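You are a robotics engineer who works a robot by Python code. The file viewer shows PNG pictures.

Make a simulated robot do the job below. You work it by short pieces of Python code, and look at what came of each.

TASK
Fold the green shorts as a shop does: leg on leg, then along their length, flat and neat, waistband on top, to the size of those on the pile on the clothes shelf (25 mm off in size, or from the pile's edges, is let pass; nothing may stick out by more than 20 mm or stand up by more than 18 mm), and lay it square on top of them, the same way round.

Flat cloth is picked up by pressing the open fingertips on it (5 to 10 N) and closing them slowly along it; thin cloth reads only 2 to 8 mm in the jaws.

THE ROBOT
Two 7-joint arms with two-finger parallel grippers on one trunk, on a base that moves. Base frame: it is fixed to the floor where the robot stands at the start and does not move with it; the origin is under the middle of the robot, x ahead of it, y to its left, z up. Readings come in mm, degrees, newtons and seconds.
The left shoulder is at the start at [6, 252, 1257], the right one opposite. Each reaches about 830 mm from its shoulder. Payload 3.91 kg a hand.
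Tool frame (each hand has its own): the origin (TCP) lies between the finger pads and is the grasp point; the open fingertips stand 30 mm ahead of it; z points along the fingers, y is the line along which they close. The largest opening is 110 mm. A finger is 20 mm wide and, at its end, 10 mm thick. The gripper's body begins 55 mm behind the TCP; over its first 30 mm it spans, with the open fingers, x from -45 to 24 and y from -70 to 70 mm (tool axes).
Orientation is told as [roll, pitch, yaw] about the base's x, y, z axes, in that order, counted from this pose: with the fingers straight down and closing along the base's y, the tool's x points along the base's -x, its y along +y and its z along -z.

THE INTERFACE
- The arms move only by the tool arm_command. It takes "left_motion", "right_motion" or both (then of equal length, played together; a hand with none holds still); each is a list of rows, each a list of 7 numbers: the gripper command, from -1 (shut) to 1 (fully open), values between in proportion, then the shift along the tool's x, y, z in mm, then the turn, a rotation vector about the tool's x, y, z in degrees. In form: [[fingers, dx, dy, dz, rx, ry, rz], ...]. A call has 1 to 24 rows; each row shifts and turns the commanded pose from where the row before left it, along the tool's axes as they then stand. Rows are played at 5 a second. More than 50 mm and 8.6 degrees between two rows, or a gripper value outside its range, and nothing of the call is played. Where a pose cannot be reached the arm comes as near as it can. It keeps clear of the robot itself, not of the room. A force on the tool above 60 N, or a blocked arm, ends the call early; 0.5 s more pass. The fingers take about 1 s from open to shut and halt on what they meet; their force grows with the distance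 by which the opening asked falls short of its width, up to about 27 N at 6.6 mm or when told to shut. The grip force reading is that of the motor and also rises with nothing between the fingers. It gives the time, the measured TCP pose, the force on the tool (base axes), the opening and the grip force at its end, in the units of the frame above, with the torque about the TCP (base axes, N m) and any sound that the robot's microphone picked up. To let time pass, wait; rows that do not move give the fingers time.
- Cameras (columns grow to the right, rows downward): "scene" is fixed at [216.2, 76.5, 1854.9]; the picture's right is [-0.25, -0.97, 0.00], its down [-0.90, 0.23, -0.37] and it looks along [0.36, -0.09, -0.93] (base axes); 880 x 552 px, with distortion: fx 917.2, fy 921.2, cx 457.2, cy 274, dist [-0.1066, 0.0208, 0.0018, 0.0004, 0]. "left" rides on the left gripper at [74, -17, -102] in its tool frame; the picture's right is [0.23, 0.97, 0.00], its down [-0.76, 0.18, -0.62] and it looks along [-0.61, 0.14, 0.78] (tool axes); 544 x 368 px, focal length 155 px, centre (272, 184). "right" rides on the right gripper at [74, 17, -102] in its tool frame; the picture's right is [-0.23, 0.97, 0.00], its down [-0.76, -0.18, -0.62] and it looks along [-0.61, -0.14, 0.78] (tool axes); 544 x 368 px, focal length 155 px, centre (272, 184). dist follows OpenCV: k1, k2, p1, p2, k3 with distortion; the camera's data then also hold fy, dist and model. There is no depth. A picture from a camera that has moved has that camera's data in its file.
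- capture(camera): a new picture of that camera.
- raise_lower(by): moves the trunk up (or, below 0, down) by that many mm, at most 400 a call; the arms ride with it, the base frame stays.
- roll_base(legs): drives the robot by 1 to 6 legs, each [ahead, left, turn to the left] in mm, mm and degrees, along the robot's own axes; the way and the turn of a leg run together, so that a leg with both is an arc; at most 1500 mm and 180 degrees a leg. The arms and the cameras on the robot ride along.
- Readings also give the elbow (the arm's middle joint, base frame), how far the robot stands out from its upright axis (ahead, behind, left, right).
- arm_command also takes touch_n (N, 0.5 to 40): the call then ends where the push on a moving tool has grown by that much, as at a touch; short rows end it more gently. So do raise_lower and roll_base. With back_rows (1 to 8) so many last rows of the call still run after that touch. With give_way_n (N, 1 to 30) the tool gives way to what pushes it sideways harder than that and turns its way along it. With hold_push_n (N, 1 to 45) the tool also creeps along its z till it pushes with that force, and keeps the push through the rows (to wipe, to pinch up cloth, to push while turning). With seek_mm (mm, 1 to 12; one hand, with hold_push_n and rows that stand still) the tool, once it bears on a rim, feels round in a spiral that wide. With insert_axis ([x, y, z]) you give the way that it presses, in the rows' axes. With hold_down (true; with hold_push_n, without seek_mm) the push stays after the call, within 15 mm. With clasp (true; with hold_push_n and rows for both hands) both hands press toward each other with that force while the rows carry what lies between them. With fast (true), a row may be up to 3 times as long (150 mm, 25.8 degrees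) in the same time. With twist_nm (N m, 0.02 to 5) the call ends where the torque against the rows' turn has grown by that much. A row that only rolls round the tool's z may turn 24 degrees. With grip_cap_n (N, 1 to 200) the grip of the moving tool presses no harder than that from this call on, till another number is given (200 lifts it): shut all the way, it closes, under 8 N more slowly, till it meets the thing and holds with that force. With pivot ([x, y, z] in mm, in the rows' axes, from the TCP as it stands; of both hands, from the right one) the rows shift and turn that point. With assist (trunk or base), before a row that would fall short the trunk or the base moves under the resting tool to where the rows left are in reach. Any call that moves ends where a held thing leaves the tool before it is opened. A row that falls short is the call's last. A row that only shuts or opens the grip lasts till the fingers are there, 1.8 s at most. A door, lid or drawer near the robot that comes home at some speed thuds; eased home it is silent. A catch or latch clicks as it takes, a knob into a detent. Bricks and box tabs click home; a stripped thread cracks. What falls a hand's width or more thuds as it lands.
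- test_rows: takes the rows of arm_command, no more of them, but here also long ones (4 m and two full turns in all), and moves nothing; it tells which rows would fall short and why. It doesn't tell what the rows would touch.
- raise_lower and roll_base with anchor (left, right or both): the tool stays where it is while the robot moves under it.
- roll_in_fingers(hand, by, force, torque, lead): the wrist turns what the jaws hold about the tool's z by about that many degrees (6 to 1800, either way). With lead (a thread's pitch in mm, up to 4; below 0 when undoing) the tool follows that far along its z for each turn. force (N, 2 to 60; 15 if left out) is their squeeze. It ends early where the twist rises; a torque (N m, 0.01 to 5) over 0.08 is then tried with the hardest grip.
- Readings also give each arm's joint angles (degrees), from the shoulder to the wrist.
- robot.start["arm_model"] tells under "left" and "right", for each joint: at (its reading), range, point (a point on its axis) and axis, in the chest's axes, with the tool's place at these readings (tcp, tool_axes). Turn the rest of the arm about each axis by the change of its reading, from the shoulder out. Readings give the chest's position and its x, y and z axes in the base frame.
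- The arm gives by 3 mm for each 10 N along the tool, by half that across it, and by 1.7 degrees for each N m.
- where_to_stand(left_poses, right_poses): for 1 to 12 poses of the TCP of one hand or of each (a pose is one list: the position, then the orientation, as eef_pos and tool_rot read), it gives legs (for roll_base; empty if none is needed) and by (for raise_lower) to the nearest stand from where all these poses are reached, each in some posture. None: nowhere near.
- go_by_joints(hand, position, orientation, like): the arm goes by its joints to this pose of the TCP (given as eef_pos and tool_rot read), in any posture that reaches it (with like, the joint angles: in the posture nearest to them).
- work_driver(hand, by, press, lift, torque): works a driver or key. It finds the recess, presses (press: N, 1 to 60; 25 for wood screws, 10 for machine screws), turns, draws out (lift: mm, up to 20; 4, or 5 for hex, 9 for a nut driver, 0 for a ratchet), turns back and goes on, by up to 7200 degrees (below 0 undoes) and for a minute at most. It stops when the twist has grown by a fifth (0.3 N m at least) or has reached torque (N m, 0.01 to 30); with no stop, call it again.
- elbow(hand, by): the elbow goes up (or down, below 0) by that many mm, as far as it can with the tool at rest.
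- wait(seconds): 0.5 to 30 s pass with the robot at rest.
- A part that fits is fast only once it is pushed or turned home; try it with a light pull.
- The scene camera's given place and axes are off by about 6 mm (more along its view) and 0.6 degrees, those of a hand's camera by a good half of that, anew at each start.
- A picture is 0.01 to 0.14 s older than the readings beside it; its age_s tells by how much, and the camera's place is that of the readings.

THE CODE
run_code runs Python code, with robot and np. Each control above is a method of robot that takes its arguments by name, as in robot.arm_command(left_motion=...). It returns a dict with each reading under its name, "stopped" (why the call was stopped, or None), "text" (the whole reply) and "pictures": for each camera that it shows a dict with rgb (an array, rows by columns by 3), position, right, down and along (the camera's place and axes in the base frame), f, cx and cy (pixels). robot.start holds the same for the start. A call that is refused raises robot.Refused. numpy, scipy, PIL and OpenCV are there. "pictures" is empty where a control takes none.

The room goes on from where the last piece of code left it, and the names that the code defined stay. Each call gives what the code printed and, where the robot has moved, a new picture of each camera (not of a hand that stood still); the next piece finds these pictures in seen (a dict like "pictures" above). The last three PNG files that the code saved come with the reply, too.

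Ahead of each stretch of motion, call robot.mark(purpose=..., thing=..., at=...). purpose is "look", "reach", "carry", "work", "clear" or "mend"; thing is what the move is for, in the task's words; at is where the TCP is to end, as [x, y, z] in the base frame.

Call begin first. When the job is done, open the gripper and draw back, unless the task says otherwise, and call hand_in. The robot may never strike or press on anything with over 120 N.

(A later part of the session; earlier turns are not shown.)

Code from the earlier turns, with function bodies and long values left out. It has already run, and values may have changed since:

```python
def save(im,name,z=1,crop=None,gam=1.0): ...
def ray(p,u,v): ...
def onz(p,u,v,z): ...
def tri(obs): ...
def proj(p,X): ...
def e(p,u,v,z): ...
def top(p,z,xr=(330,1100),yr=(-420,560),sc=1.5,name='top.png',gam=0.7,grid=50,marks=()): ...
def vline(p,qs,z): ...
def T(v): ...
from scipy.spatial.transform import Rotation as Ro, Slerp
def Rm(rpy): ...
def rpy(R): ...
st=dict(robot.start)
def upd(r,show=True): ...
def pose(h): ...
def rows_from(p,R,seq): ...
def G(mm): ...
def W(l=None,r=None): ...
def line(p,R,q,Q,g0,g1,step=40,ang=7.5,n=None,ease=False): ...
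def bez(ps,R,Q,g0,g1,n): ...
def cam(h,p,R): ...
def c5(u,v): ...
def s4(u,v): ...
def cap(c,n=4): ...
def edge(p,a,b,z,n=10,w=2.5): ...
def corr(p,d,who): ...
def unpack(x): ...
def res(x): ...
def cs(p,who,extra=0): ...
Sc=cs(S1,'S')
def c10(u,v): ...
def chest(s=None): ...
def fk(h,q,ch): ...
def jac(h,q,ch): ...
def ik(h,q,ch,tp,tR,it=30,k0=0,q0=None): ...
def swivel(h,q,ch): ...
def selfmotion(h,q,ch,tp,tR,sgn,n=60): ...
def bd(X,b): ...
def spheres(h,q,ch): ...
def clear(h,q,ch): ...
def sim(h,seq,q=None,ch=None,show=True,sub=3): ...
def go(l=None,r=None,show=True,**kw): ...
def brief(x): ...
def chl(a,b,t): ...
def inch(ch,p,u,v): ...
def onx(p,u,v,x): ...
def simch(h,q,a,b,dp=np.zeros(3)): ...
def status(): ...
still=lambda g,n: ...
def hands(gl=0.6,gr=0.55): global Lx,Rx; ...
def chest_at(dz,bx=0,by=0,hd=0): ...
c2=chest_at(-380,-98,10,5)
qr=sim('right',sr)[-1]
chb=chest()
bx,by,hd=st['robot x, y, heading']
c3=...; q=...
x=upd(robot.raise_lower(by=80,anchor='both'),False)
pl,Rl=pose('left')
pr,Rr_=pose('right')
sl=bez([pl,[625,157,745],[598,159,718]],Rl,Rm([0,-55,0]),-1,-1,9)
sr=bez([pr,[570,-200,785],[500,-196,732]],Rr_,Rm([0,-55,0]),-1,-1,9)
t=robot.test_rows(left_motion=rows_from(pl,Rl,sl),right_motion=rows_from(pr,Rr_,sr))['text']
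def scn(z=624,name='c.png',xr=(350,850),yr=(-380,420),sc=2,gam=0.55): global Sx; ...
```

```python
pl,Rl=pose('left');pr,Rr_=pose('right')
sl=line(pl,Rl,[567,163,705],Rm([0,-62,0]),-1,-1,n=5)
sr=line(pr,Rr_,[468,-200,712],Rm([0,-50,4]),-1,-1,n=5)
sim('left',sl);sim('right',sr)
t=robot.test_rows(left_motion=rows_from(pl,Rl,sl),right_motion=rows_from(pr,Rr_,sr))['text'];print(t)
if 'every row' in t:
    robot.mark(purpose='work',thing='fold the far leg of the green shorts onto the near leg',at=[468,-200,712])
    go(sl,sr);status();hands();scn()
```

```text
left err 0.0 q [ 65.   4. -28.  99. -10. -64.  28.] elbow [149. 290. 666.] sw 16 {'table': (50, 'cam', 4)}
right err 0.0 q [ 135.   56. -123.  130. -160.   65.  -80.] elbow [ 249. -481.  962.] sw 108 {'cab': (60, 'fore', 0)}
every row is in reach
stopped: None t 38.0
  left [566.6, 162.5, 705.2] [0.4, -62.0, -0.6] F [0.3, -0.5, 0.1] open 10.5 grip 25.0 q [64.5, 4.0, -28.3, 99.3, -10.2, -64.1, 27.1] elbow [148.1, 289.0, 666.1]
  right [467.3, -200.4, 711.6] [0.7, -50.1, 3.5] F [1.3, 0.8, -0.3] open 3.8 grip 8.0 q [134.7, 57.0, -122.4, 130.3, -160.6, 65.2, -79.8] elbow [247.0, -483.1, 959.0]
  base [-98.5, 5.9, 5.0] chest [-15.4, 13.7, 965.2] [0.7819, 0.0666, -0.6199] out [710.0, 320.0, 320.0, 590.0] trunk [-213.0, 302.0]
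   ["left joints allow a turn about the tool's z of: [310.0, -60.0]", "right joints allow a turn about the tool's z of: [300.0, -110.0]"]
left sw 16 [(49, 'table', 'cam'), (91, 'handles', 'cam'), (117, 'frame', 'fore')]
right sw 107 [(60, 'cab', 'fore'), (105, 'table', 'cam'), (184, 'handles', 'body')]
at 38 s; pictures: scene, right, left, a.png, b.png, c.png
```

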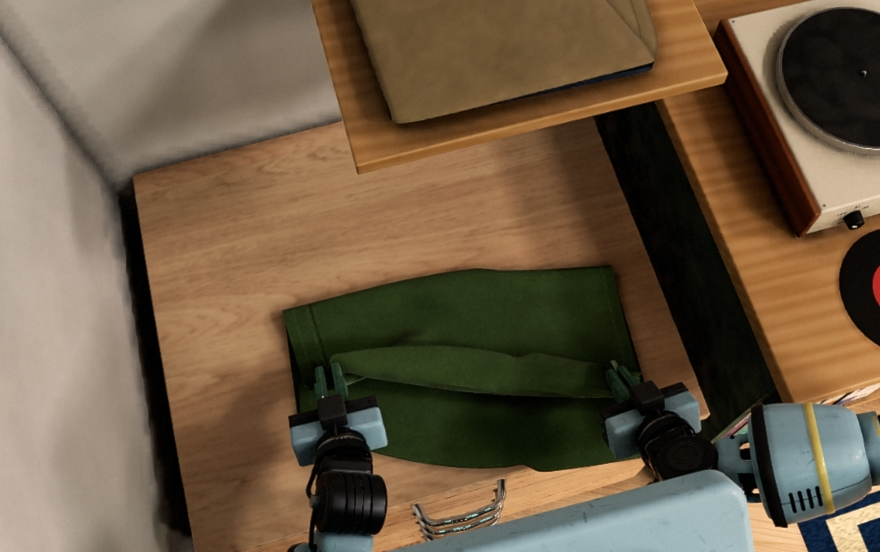

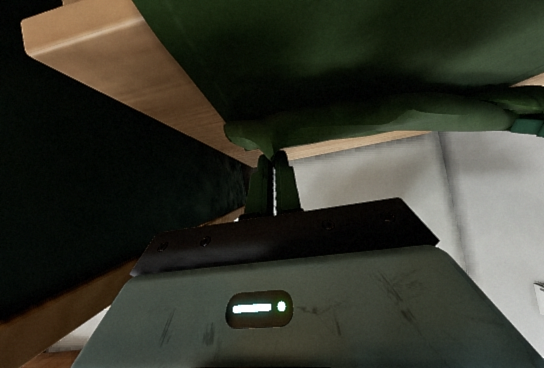

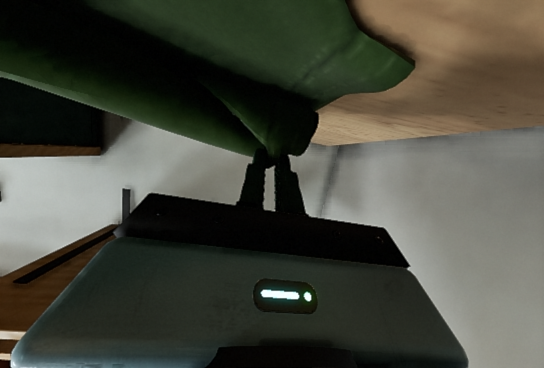

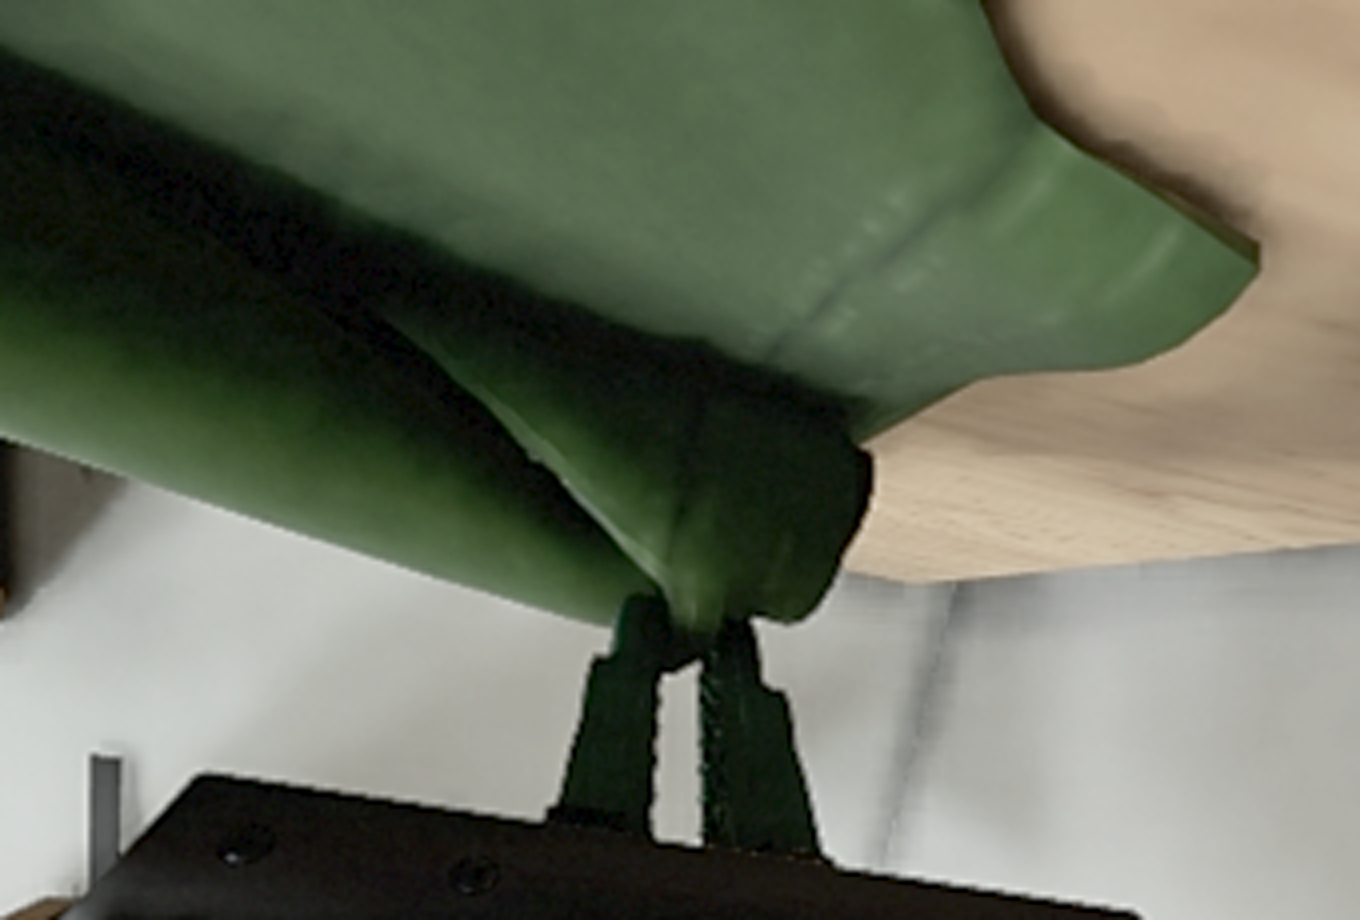

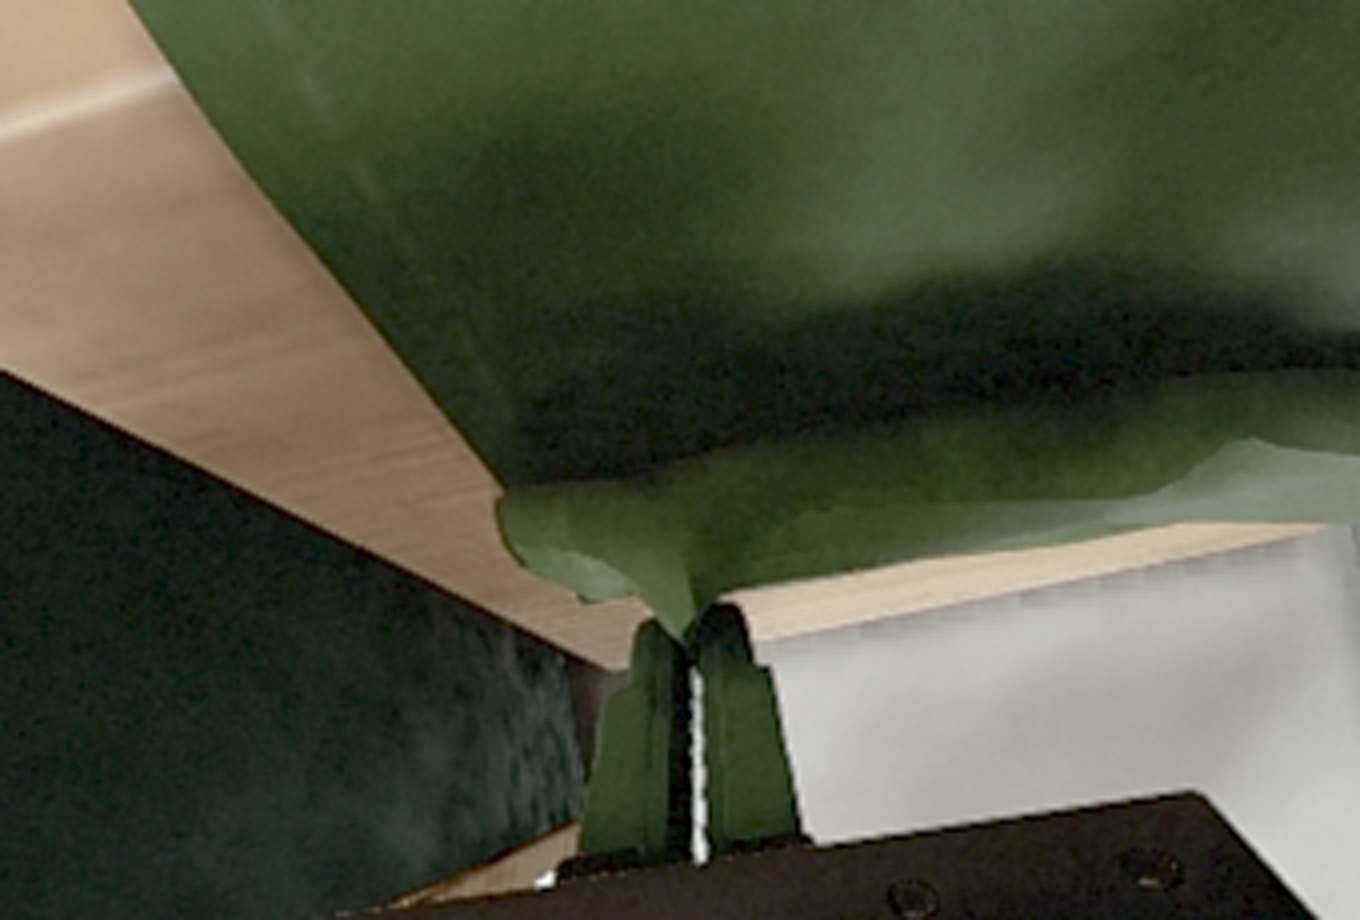

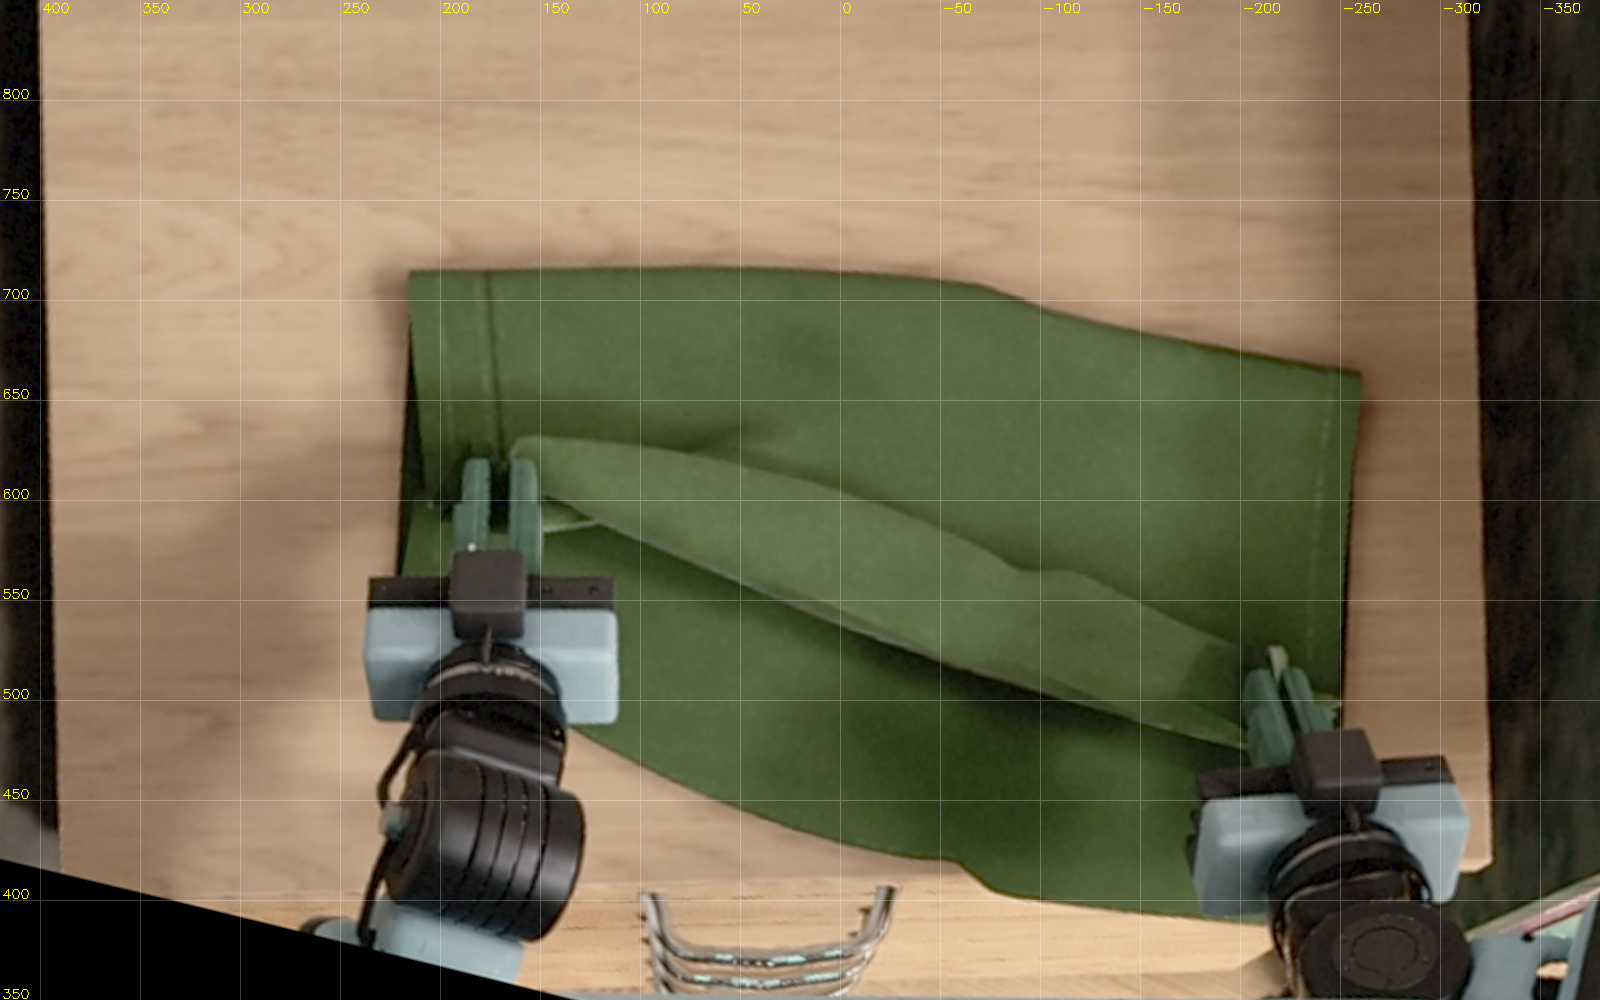

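```python
robot.mark(purpose='clear',thing='far leg of the green shorts',at=[468,-200,712])
x=upd(robot.arm_command(left_motion=still(G(55),3),right_motion=still(G(55),3)),False);brief(x);hands();scn()
```

```text
stopped: None t 39.5
  left [566.9, 162.7, 705.3] [0.4, -61.9, -0.6] F [0.5, 0.1, 0.9] open 54.6 grip 0.0 q [64.6, 4.0, -28.3, 99.3, -10.1, -64.1, 27.1] elbow [149.0, 288.9, 666.0]
  right [467.5, -200.1, 711.7] [0.7, -50.1, 3.5] F [0.9, 0.1, -0.1] open 54.6 grip 0.1 q [134.7, 56.9, -122.4, 130.3, -160.6, 65.2, -79.8] elbow [247.0, -483.1, 959.0]
  base [-98.5, 5.9, 5.0] chest [-15.5, 13.7, 965.2] [0.7819, 0.0666, -0.6198] out [710.0, 320.0, 320.0, 590.0] trunk [-213.0, 302.0]
   ["left joints allow a turn about the tool's z of: [310.0, -60.0]", "right joints allow a turn about the tool's z of: [300.0, -110.0]"]
at 40 s; pictures: scene, right, left, a.png, b.png, c.png
```

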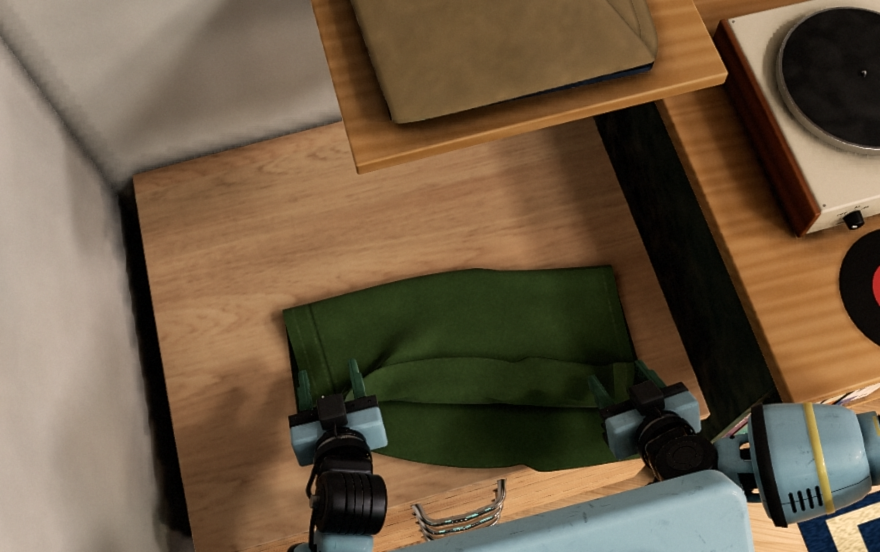

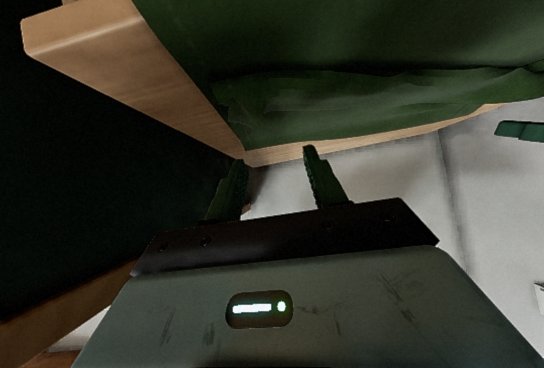

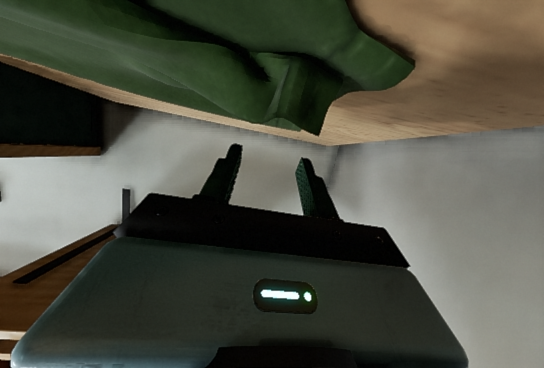

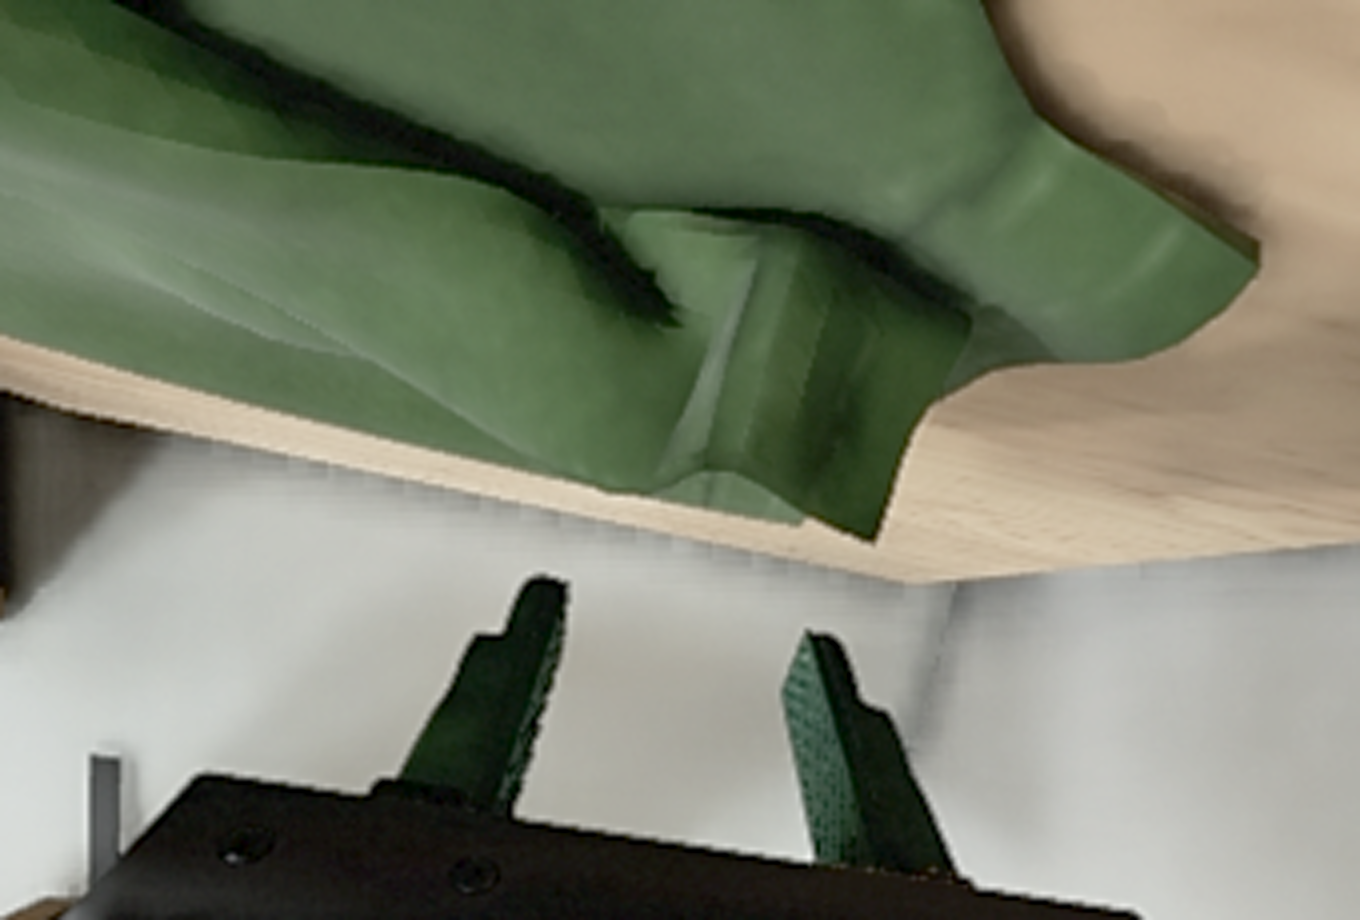

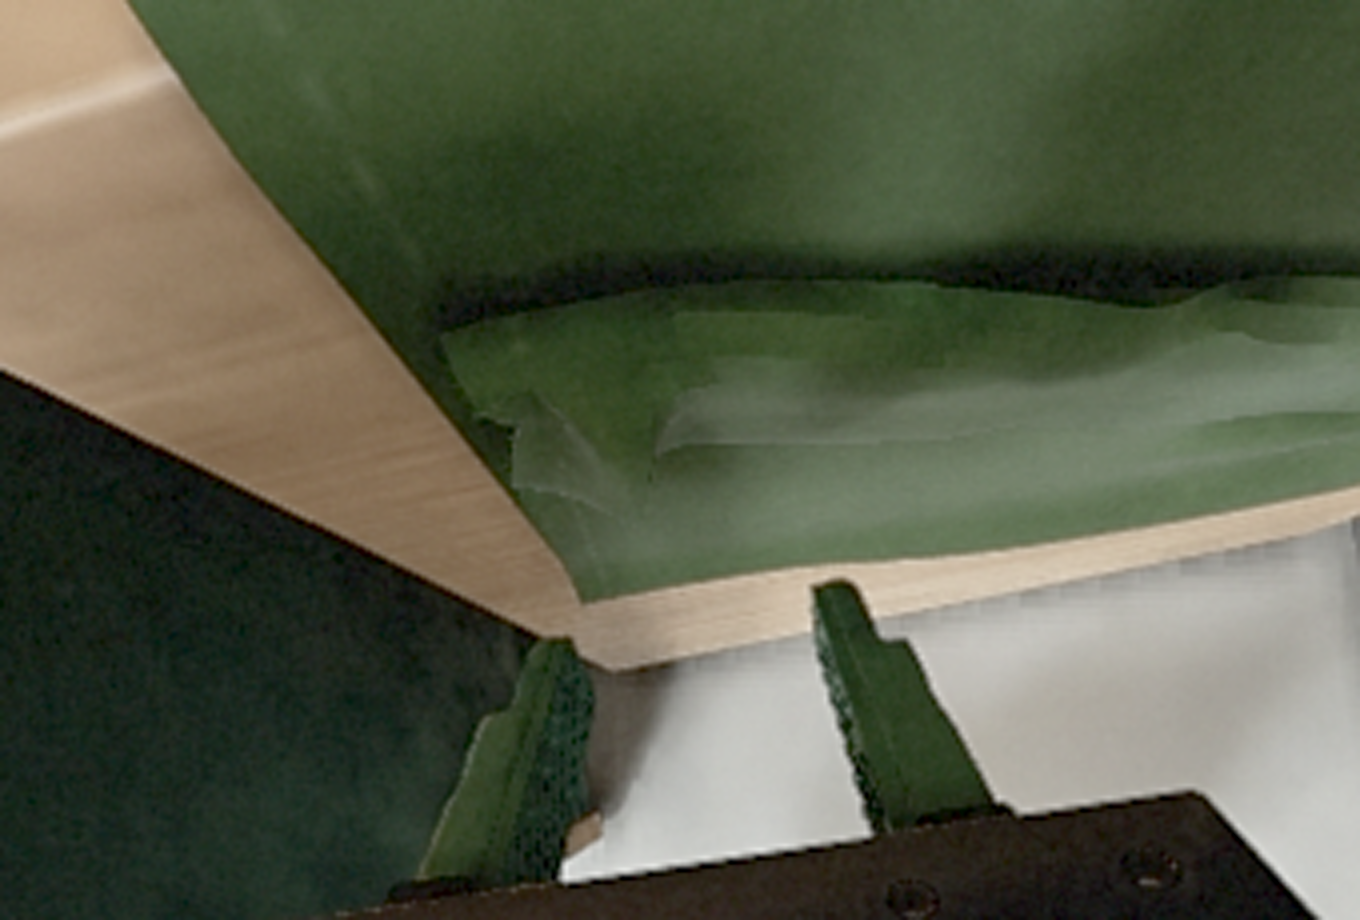

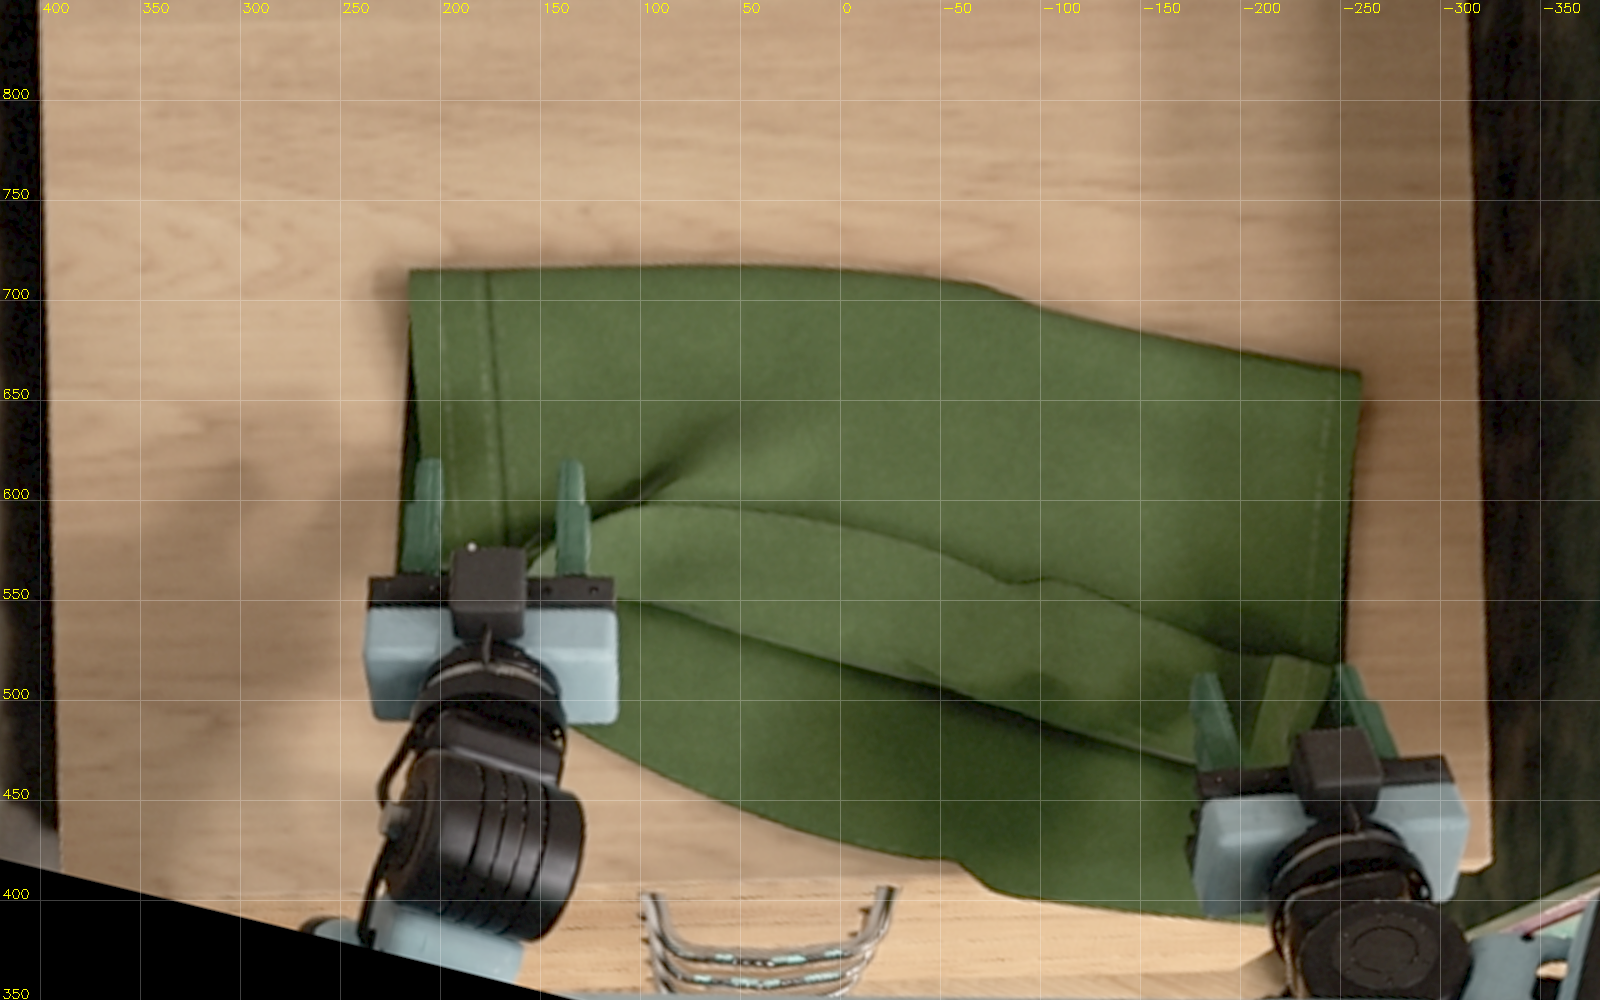

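```python
def c4(p,u,v): return (p,100+(u+.5)/4-.5,(v+.5)/4-.5)
def sr_(x,y,z=624,p=None):
    p=p or Sx;return (p,*proj(p,[x,y,z])[0])
Rc,Lc=cs(Rx,'R'),cs(Lx,'L')
print('inner hem',tri([c4(Rc,583,601),sr_(664,-260)]))
print('flap corner',tri([c4(Rc,513,487),sr_(517,-248)]))
print('waist fold',tri([c4(Lc,803,523),sr_(714,215)]))
print('near waist corner',tri([c4(Lc,1258,268),(Sc,302,442.5)]))
def ony(p,u,v,y):
    o,d=ray(p,u,v);return o+d*(y-o[1])/d[1]
print('flap waist corner',[onx(*c4(Lc,874,541),x).round(0) for x in(560,580,600)])
save(Lx['rgb'],'a.png',5,crop=(0,0,340,160),gam=0.6);save(Rx['rgb'],'b.png',5,crop=(200,20,544,170),gam=0.6)
save(Sx['rgb'],'c.png',4,crop=(270,250,690,490),gam=0.5)
```

```text
inner hem (array([ 661.7, -258.4,  630.2]), [0.2, 0.2])
flap corner (array([ 514.4, -243.9,  635.1]), [1.1, 1.1])
waist fold (array([708.3, 214. , 637.8]), [0.5, 0.5])
near waist corner (array([520.9, 221.6, 630. ]), [2.3, 2.3])
flap waist corner [array([560., 192., 667.]), array([580., 199., 663.]), array([600., 207., 659.])]
at 40 s; pictures: a.png, b.png, c.png
```

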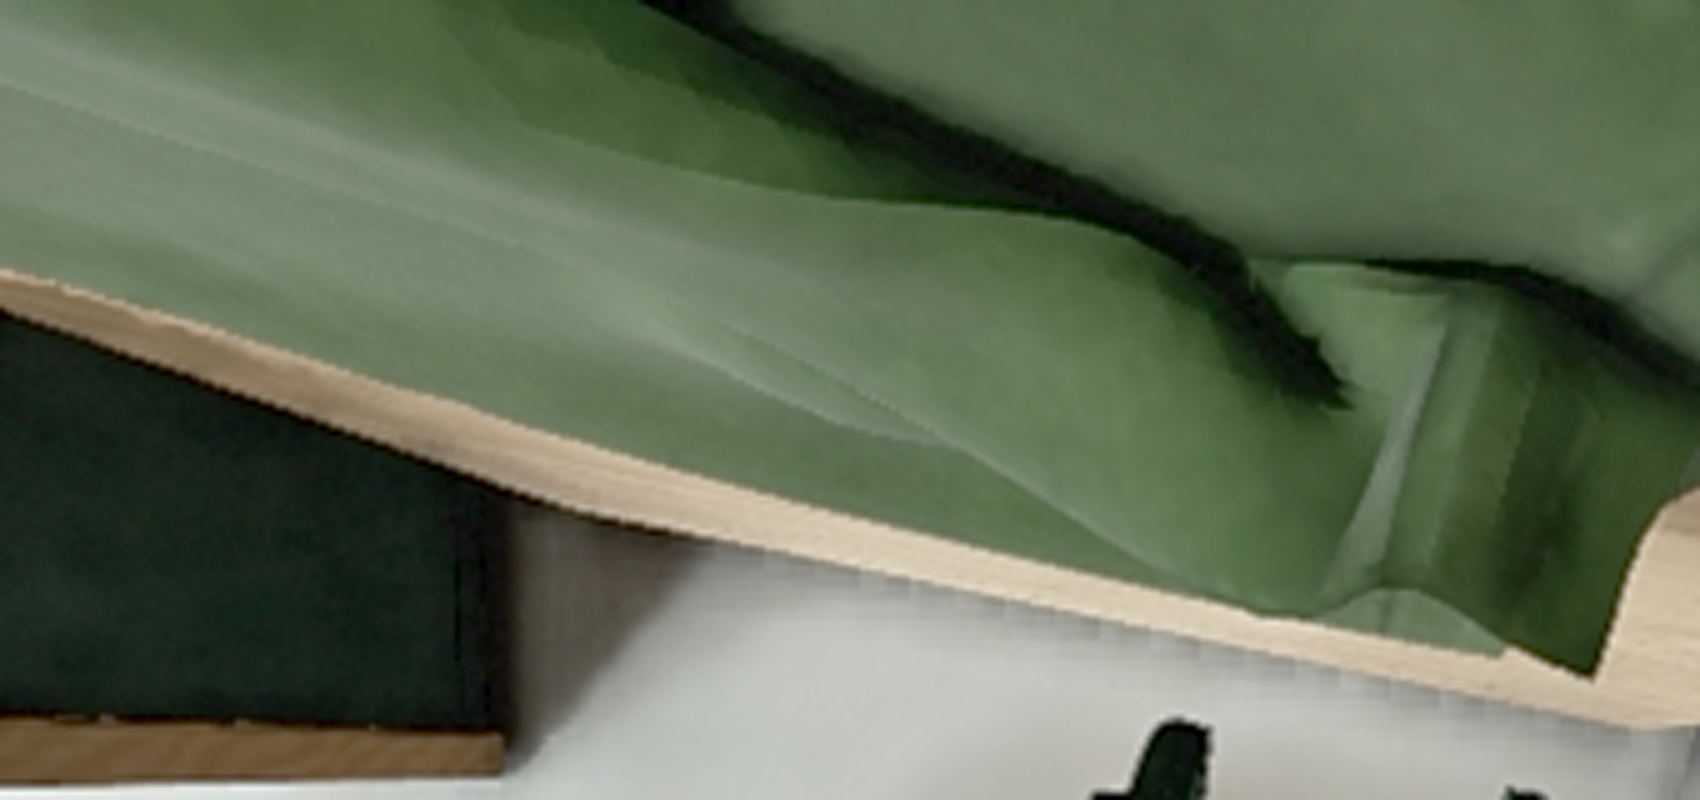

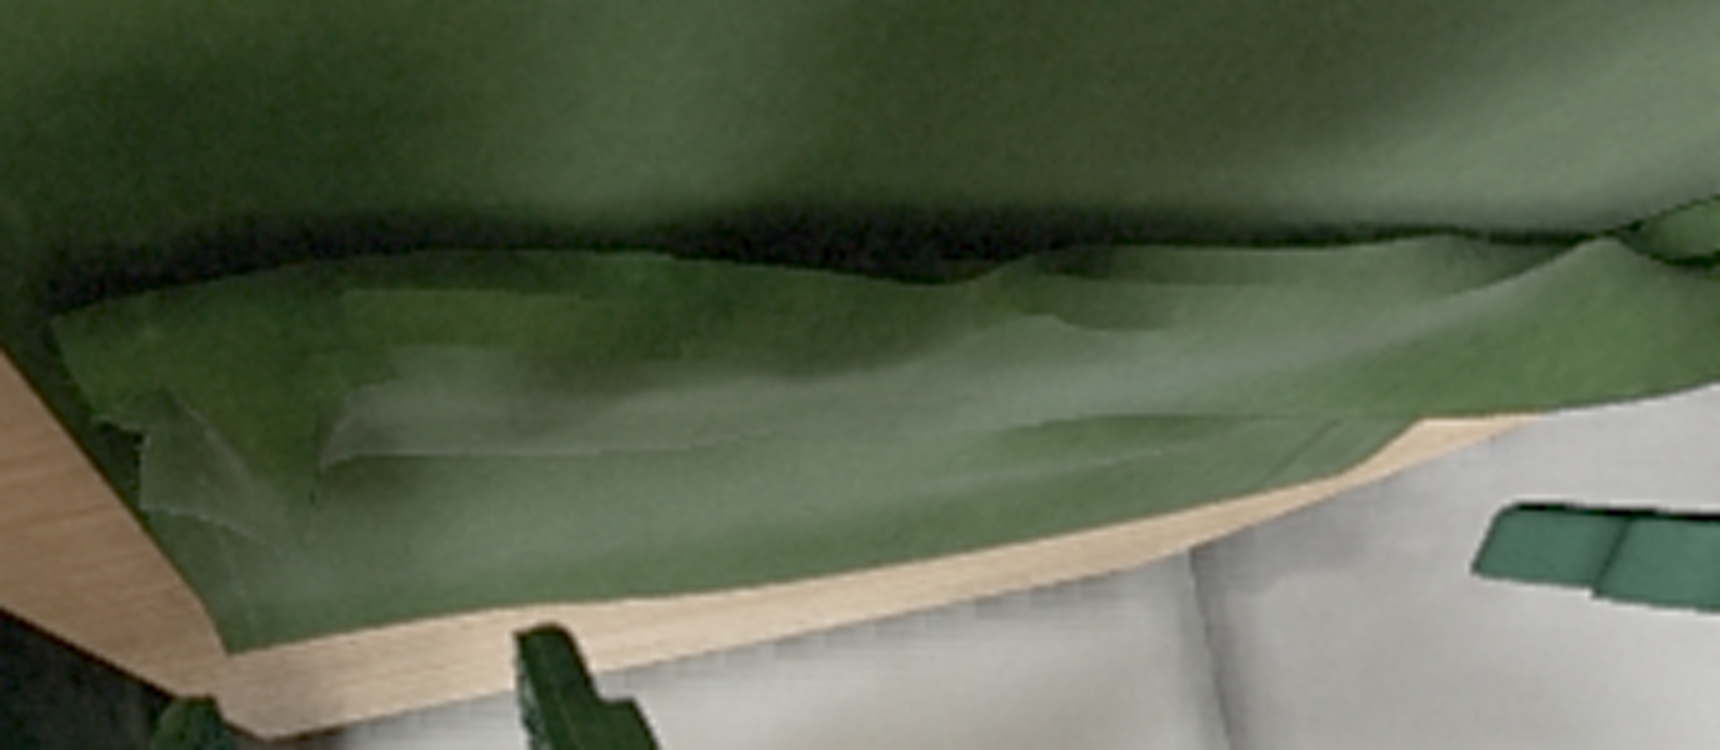

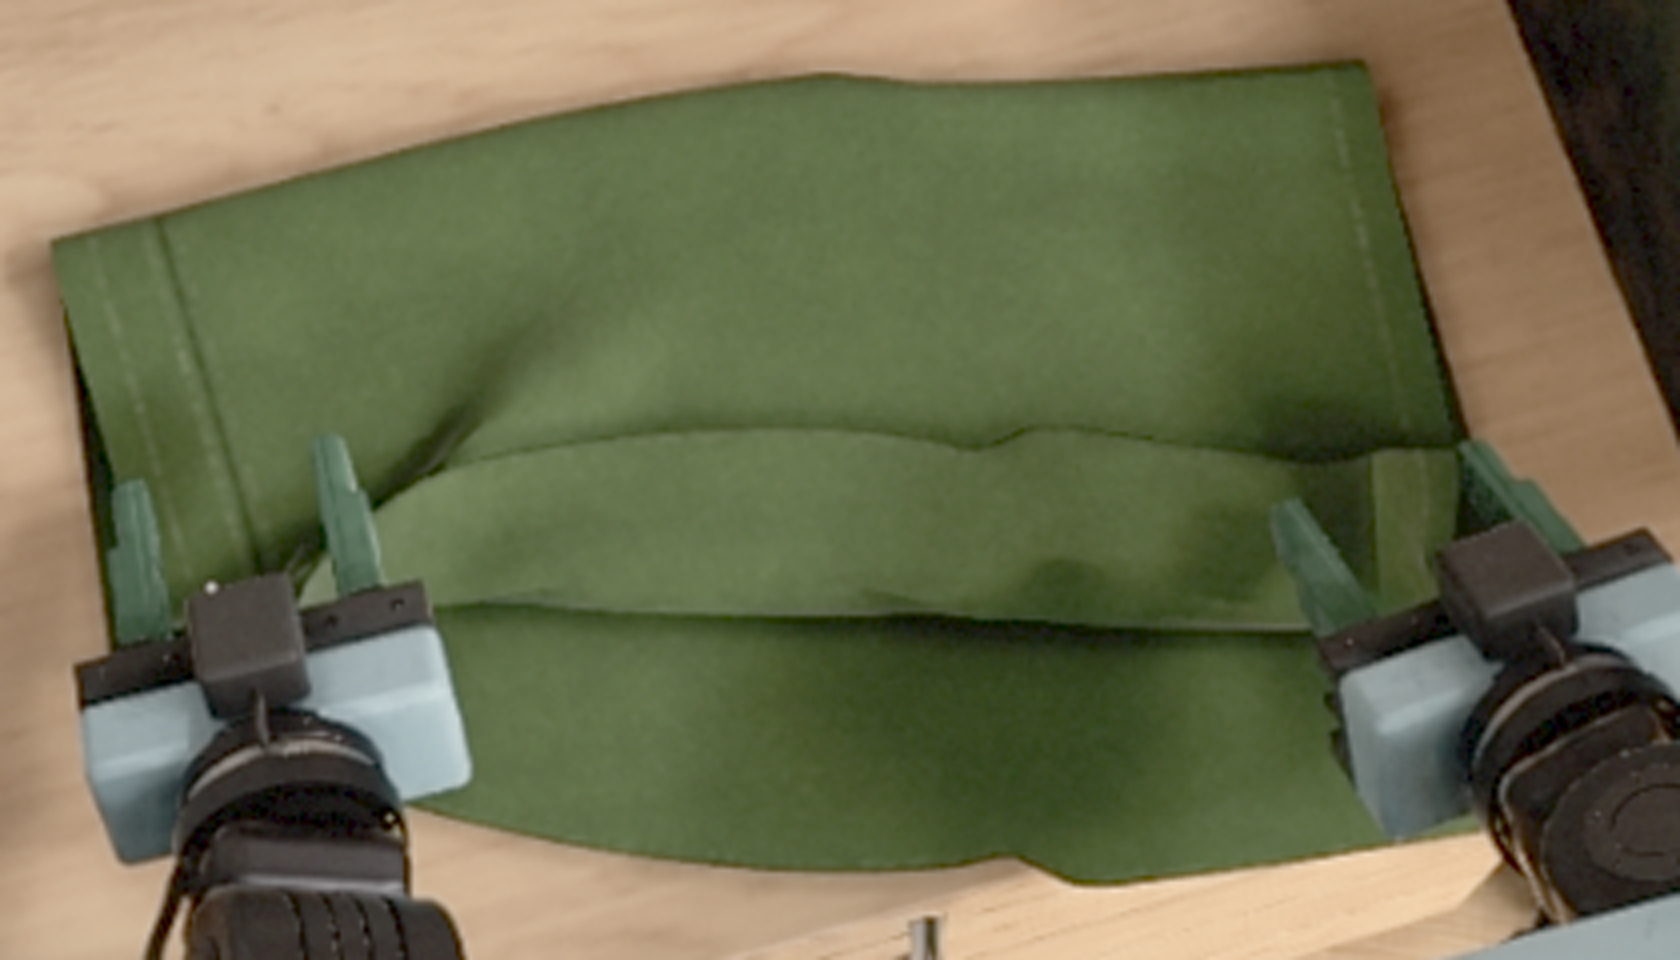

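```python
def chest_at(dz,bx=0,by=0,hd=0):
    d=[0,100,219,295,380,500];x=np.interp(-dz,d,[-14,30,65,83.5,111,150]);a=np.interp(-dz,d,[7.9,24,34.1,38.3,43,48])
    Rz=Ro.from_euler('z',hd,degrees=True).as_matrix()
    return Rz@np.array([x,0,1260+dz])+[bx,by,0],Rz@Ro.from_euler('y',a,degrees=True).as_matrix()
def tcp_for(c,rot):
    # TCP that puts the lowest edge of the fingertips at c
    R=Rm(rot);return np.array(c,float)-R@np.array([10*np.clip(-R[2,0]*8,-1,1),0,30]),R
def poly(h,way,q,ch,g=1,step=30,show=True):
    p,R=fk(h,q,ch)[:2];seq=[]
    for c,rot in way:
        a,b=tcp_for(c,rot);seq+=line(p,R,a,b,g,g,step=step);p,R=a,b
    return sim(h,seq,q,ch,show,sub=1)[-1]
def setsw(h,q,ch,sw):
    q=np.array(q,float);s0=swivel(h,q,ch)
    for x in selfmotion(h,q,ch,*fk(h,q,ch)[:2],np.sign(sw-s0)):
        q=x
        if (swivel(h,x,ch)-sw)*np.sign(sw-s0)>=0:break
    return q
cn=chest()
for dz,bx,by,sw in((-295,40,-10,40),(-295,40,-10,55),(-230,50,-10,40)):
    print('--',dz,bx,by,sw)
    c3=chest_at(dz,bx,by,5)
    ql=setsw('left',st['left_joint angles'],cn,sw);qr=st['right_joint angles']
    print(fk('left',ql,c3)[0].round(0),clear('left',ql,cn)[0],clear('left',ql,c3)[:2],fk('right',qr,c3)[0].round(0),clear('right',qr,c3)[:2])
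    ql=poly('left',[([615,75,690],[0,-5,0]),([612,75,628],[0,0,0]),([455,75,628],[0,-10,-20])],ql,c3)
    qr=poly('right',[([565,-160,690],[0,-5,-18]),([560,-160,628],[0,0,-18]),([390,-160,628],[0,-10,-5])],qr,c3)
```

```text
-- -295 40 -10 40
[705. 148. 705.] (44, 'frame', 'fore') [(-4, 'frame', 'elbow'), (8, 'lwall', 'elbow')] [ 607. -215.  712.] [(26, 'cab', 'fore'), (71, 'player', 'fore')]
left err 1.5 q [  76.   16.  -56.  121.   39. -115.   48.] elbow [322. 336. 703.] sw 41 {'frame': (4, 'elbow', 0), 'lwall': (13, 'elbow', 0), 'table': (39, 'fore', 14)}
right err 12.4 q [ 132.   43. -122.  144. -123.   76.  -61.] elbow [ 440. -436.  955.] sw 106 {'cab': (44, 'fore', 0), 'player': (47, 'fore', 9)}
-- -295 40 -10 55
[705. 148. 705.] (3, 'frame', 'fore') [(-40, 'frame', 'elbow'), (-32, 'lwall', 'elbow')] [ 607. -215.  712.] [(26, 'cab', 'fore'), (71, 'player', 'fore')]
left err 0.0 q [  83.   20.  -64.  121.   45. -109.   54.] elbow [343. 358. 732.] sw 50 {'frame': (-33, 'elbow', 0), 'lwall': (-25, 'elbow', 0), 'table': (56, 'elbow', 16)}
right err 12.4 q [ 132.   43. -122.  144. -123.   76.  -61.] elbow [ 440. -436.  955.] sw 106 {'cab': (44, 'fore', 0), 'player': (47, 'fore', 9)}
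-- -230 50 -10 40
[714. 148. 808.] (44, 'frame', 'fore') [(-3, 'frame', 'elbow'), (6, 'lwall', 'elbow')] [ 616. -215.  806.] [(85, 'cab', 'body'), (99, 'player', 'fore')]
left err 0.0 q [  62.   15.  -54.  115.   28. -108.   38.] elbow [272. 327. 736.] sw 35 {'frame': (3, 'elbow', 0), 'lwall': (11, 'elbow', 0)}
right err 0.0 q [ 120.   40. -127.  138. -134.   72.  -60.] elbow [ 440. -425.  979.] sw 106 {'player': (64, 'fore', 10)}
at 40 s; pictures: none, as the robot has not moved
```

```python
def rotway(c0,C,yaw0,p0,p1,n=6,ang=90):
    out=[]
    for t in np.linspace(0,1,n+1):
        Rz=Ro.from_euler('z',ang*t,degrees=True).as_matrix()[:2,:2]
        out.append(([*(np.array(C)+Rz@(np.array(c0)-C)),622],[0,p0+(p1-p0)*t,yaw0+ang*t]))
    return out
for dz,bx,by,hd in((-295,10,-50,5),(-250,25,-50,5),(-230,40,-60,8)):
    print('--',dz,bx,by)
    c3=chest_at(dz,bx,by,hd)
    ql=st['left_joint angles'];qr=st['right_joint angles']
    print(fk('left',ql,c3)[0].round(0),clear('left',ql,c3)[:2],fk('right',qr,c3)[0].round(0),clear('right',qr,c3)[:2])
    ql=poly('left',[([615,75,690],[0,-5,0]),([612,75,628],[0,0,0]),([455,75,628],[0,-20,-20])],ql,c3)
    qr=poly('right',[([565,-160,690],[0,-5,-18]),([560,-160,628],[0,0,-18]),([390,-160,628],[0,-15,-5])],qr,c3)
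    for y0,p0,p1 in((-90,0,-20),(0,-20,0),(-45,-10,-10)):
        print(y0,end=' ');poly('left',rotway((600,140),(600,0),y0,p0,p1),ql,c3)
    for y0,p0,p1 in((-90,0,-40),(0,-10,0),(-45,-10,-35)):
        print(y0,end=' ');poly('right',rotway((570,-160),(600,0),y0,p0,p1),qr,c3)
```

```text
-- -295 10 -50
[675. 108. 705.] [(28, 'table', 'fore'), (73, 'handles', 'fore')] [ 577. -255.  712.] [(17, 'cab', 'fore'), (82, 'table', 'cam')]
left err 13.9 q [  63.   17.  -42.  126.   24. -111.   30.] elbow [235. 299. 666.] sw 30 {'table': (37, 'fore', 0), 'frame': (63, 'elbow', 16)}
right err 0.0 q [ 133.   33. -120.  140. -123.   78.  -56.] elbow [ 437. -426.  959.] sw 106 {'cab': (34, 'fore', 0), 'player': (51, 'fore', 9)}
-90 left err 2.8 q [  68.    5.  -53.  116.   13. -115.   54.] elbow [265. 229. 671.] sw 27 {'frame': (19, 'elbow', 14), 'lwall': (30, 'elbow', 12), 'table': (58, 'fore', 20)}
0 left err 6.6 q [  84.    9.  -60.  104.   48. -115.  158.] elbow [332. 258. 730.] sw 44 {'frame': (28, 'elbow', 14), 'lwall': (39, 'elbow', 14), 'table': (44, 'fore', 8)}
-45 left err 1.6 q [  89.   10.  -69.  105.   45. -115.  118.] elbow [349. 261. 752.] sw 52 {'frame': (33, 'elbow', 3), 'lwall': (48, 'elbow', 4), 'table': (51, 'fore', 12)}
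-90 right err 0.0 q [ 126.    4. -118.   61. -123.   52.  -95.] elbow [ 462. -258.  924.] sw 114 {'player': (42, 'fore', 11), 'table': (44, 'cam', 29), 'cab': (44, 'fore', 11)}
0 right err 50.9 q [ 118.  -16.  -94.    2.  -89.   81. -172.] elbow [ 424. -143.  896.] sw -89 {'player': (52, 'fore', 9), 'cab': (53, 'elbow', 16)}
-45 right err 0.0 q [ 121.   13. -105.   56.  -90.   37. -172.] elbow [ 460. -313.  901.] sw 102 {'cab': (49, 'elbow', 24), 'player': (52, 'fore', 6), 'table': (56, 'cam', 24)}
-- -250 25 -50
[690. 108. 776.] [(71, 'table', 'fore'), (115, 'frame', 'elbow')] [ 591. -255.  777.] [(37, 'cab', 'body'), (89, 'player', 'fore')]
left err 2.5 q [  47.    8.  -33.  123.   10. -108.   13.] elbow [175. 245. 677.] sw 14 {'table': (68, 'fore', 12)}
right err 0.0 q [ 124.   31. -124.  137. -131.   76.  -54.] elbow [ 444. -418.  971.] sw 105 {'cab': (52, 'body', 0), 'player': (57, 'fore', 9)}
-90 left err 0.0 q [  49.   -4.  -42.  113.   -7. -109.   35.] elbow [190. 175. 681.] sw 7 {'frame': (52, 'elbow', 12), 'lwall': (65, 'elbow', 11)}
0 left err 24.3 q [  47.  -23.  -22.  102.  -22. -115.  101.] elbow [188.  76. 707.] sw -18 {'table': (64, 'fore', 5)}
-45 left err 10.7 q [  45.  -23.  -27.  103.  -29. -115.   57.] elbow [177.  73. 705.] sw -17 {'table': (69, 'fore', 8)}
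-90 right err 0.0 q [ 118.    2. -119.   56. -127.   49.  -93.] elbow [ 461. -248.  940.] sw 113 {'table': (44, 'cam', 29), 'player': (45, 'fore', 11), 'cab': (51, 'fore', 11)}
0 right err 57.6 q [ 111.  -16.  -96.    2.  -89.   77. -172.] elbow [ 424. -145.  918.] sw -89 {'player': (63, 'fore', 9)}
-45 right err 0.0 q [ 114.   11. -107.   52.  -90.   33. -172.] elbow [ 461. -302.  922.] sw 102 {'table': (56, 'cam', 24), 'player': (58, 'fore', 6)}
-- -230 40 -60
[695. 132. 808.] [(93, 'table', 'fore'), (112, 'frame', 'elbow')] [ 616. -235.  806.] [(65, 'cab', 'body'), (79, 'player', 'fore')]
left err 0.0 q [  44.    8.  -34.  121.    9. -104.   11.] elbow [160. 239. 694.] sw 13 {}
right err 0.0 q [ 118.   31. -125.  137. -136.   79.  -50.] elbow [ 470. -408.  968.] sw 104 {'player': (47, 'elbow', 16), 'cab': (69, 'fore', 16)}
-90 left err 0.0 q [  45.   -4.  -44.  111.   -8. -105.   33.] elbow [174. 169. 697.] sw 5 {'frame': (59, 'elbow', 12)}
0 left err 9.6 q [  44.  -23.  -24.  100.  -20. -115.  102.] elbow [181.  72. 725.] sw -18 {}
-45 left err 1.2 q [  44.  -18.  -33.  101.  -21. -115.   63.] elbow [181.  94. 716.] sw -10 {}
-90 right err 0.0 q [ 116.    5. -120.   61. -131.   51.  -87.] elbow [ 483. -255.  952.] sw 113 {'player': (29, 'fore', 11), 'table': (44, 'cam', 29), 'cab': (52, 'fore', 11)}
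0 right err 44.9 q [ 109.   -9.  -97.   14.  -90.   75. -172.] elbow [ 456. -175.  928.] sw 93 {'player': (52, 'elbow', 0)}
-45 right err 0.0 q [ 114.   15. -112.   58.  -94.   29. -167.] elbow [ 484. -312.  945.] sw 108 {'player': (47, 'fore', 5), 'table': (55, 'cam', 24)}
at 40 s; pictures: none, as the robot has not moved
```

```python
robot.mark(purpose='mend',thing='folded-back edge of the green shorts',at=[560,-160,670])
x=upd(robot.raise_lower(by=55),False);status()
c3=chest_at(-240,25,-45,5);cl=[clear(h,st[h+'_joint angles'],c3)[0] for h in('left','right')];print(cl)
if min(c[0] for c in cl)>15:
    x=upd(robot.roll_base(legs=[[118,-61,0]]),False);brief(x);status();scn()
```

```text
left sw 1 [(104, 'table', 'cam'), (141, 'handles', 'cam'), (159, 'frame', 'fore')]
right sw 86 [(80, 'cab', 'fore'), (153, 'table', 'cam'), (211, 'player', 'body')]
[(77, 'table', 'fore'), (37, 'cab', 'fore')]
stopped: None t 42.4
  left [690.0, 115.1, 759.7] [0.3, -62.0, -0.1] F [0.4, -0.2, 0.8] open 54.6 grip 0.0 q [59.0, -6.6, -17.5, 96.4, -13.4, -60.5, 14.2] elbow [250.8, 182.9, 717.0]
  right [591.3, -248.8, 766.5] [0.7, -50.1, 3.7] F [0.6, 0.0, -0.1] open 54.6 grip 0.1 q [96.9, 60.0, -81.2, 127.9, -159.8, 70.7, -100.9] elbow [327.1, -543.8, 919.9]
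  base [25.4, -45.2, 5.0] chest [95.1, -36.6, 1019.4] [0.8127, 0.0709, -0.5783] out [710.0, 320.0, 310.0, 590.0] trunk [-267.0, 247.0]
left sw 1 [(77, 'table', 'fore'), (97, 'handles', 'fore'), (169, 'frame', 'elbow')]
right sw 86 [(37, 'cab', 'fore'), (95, 'player', 'fore'), (137, 'table', 'cam')]
at 42 s; pictures: scene, right, left, c.png
```

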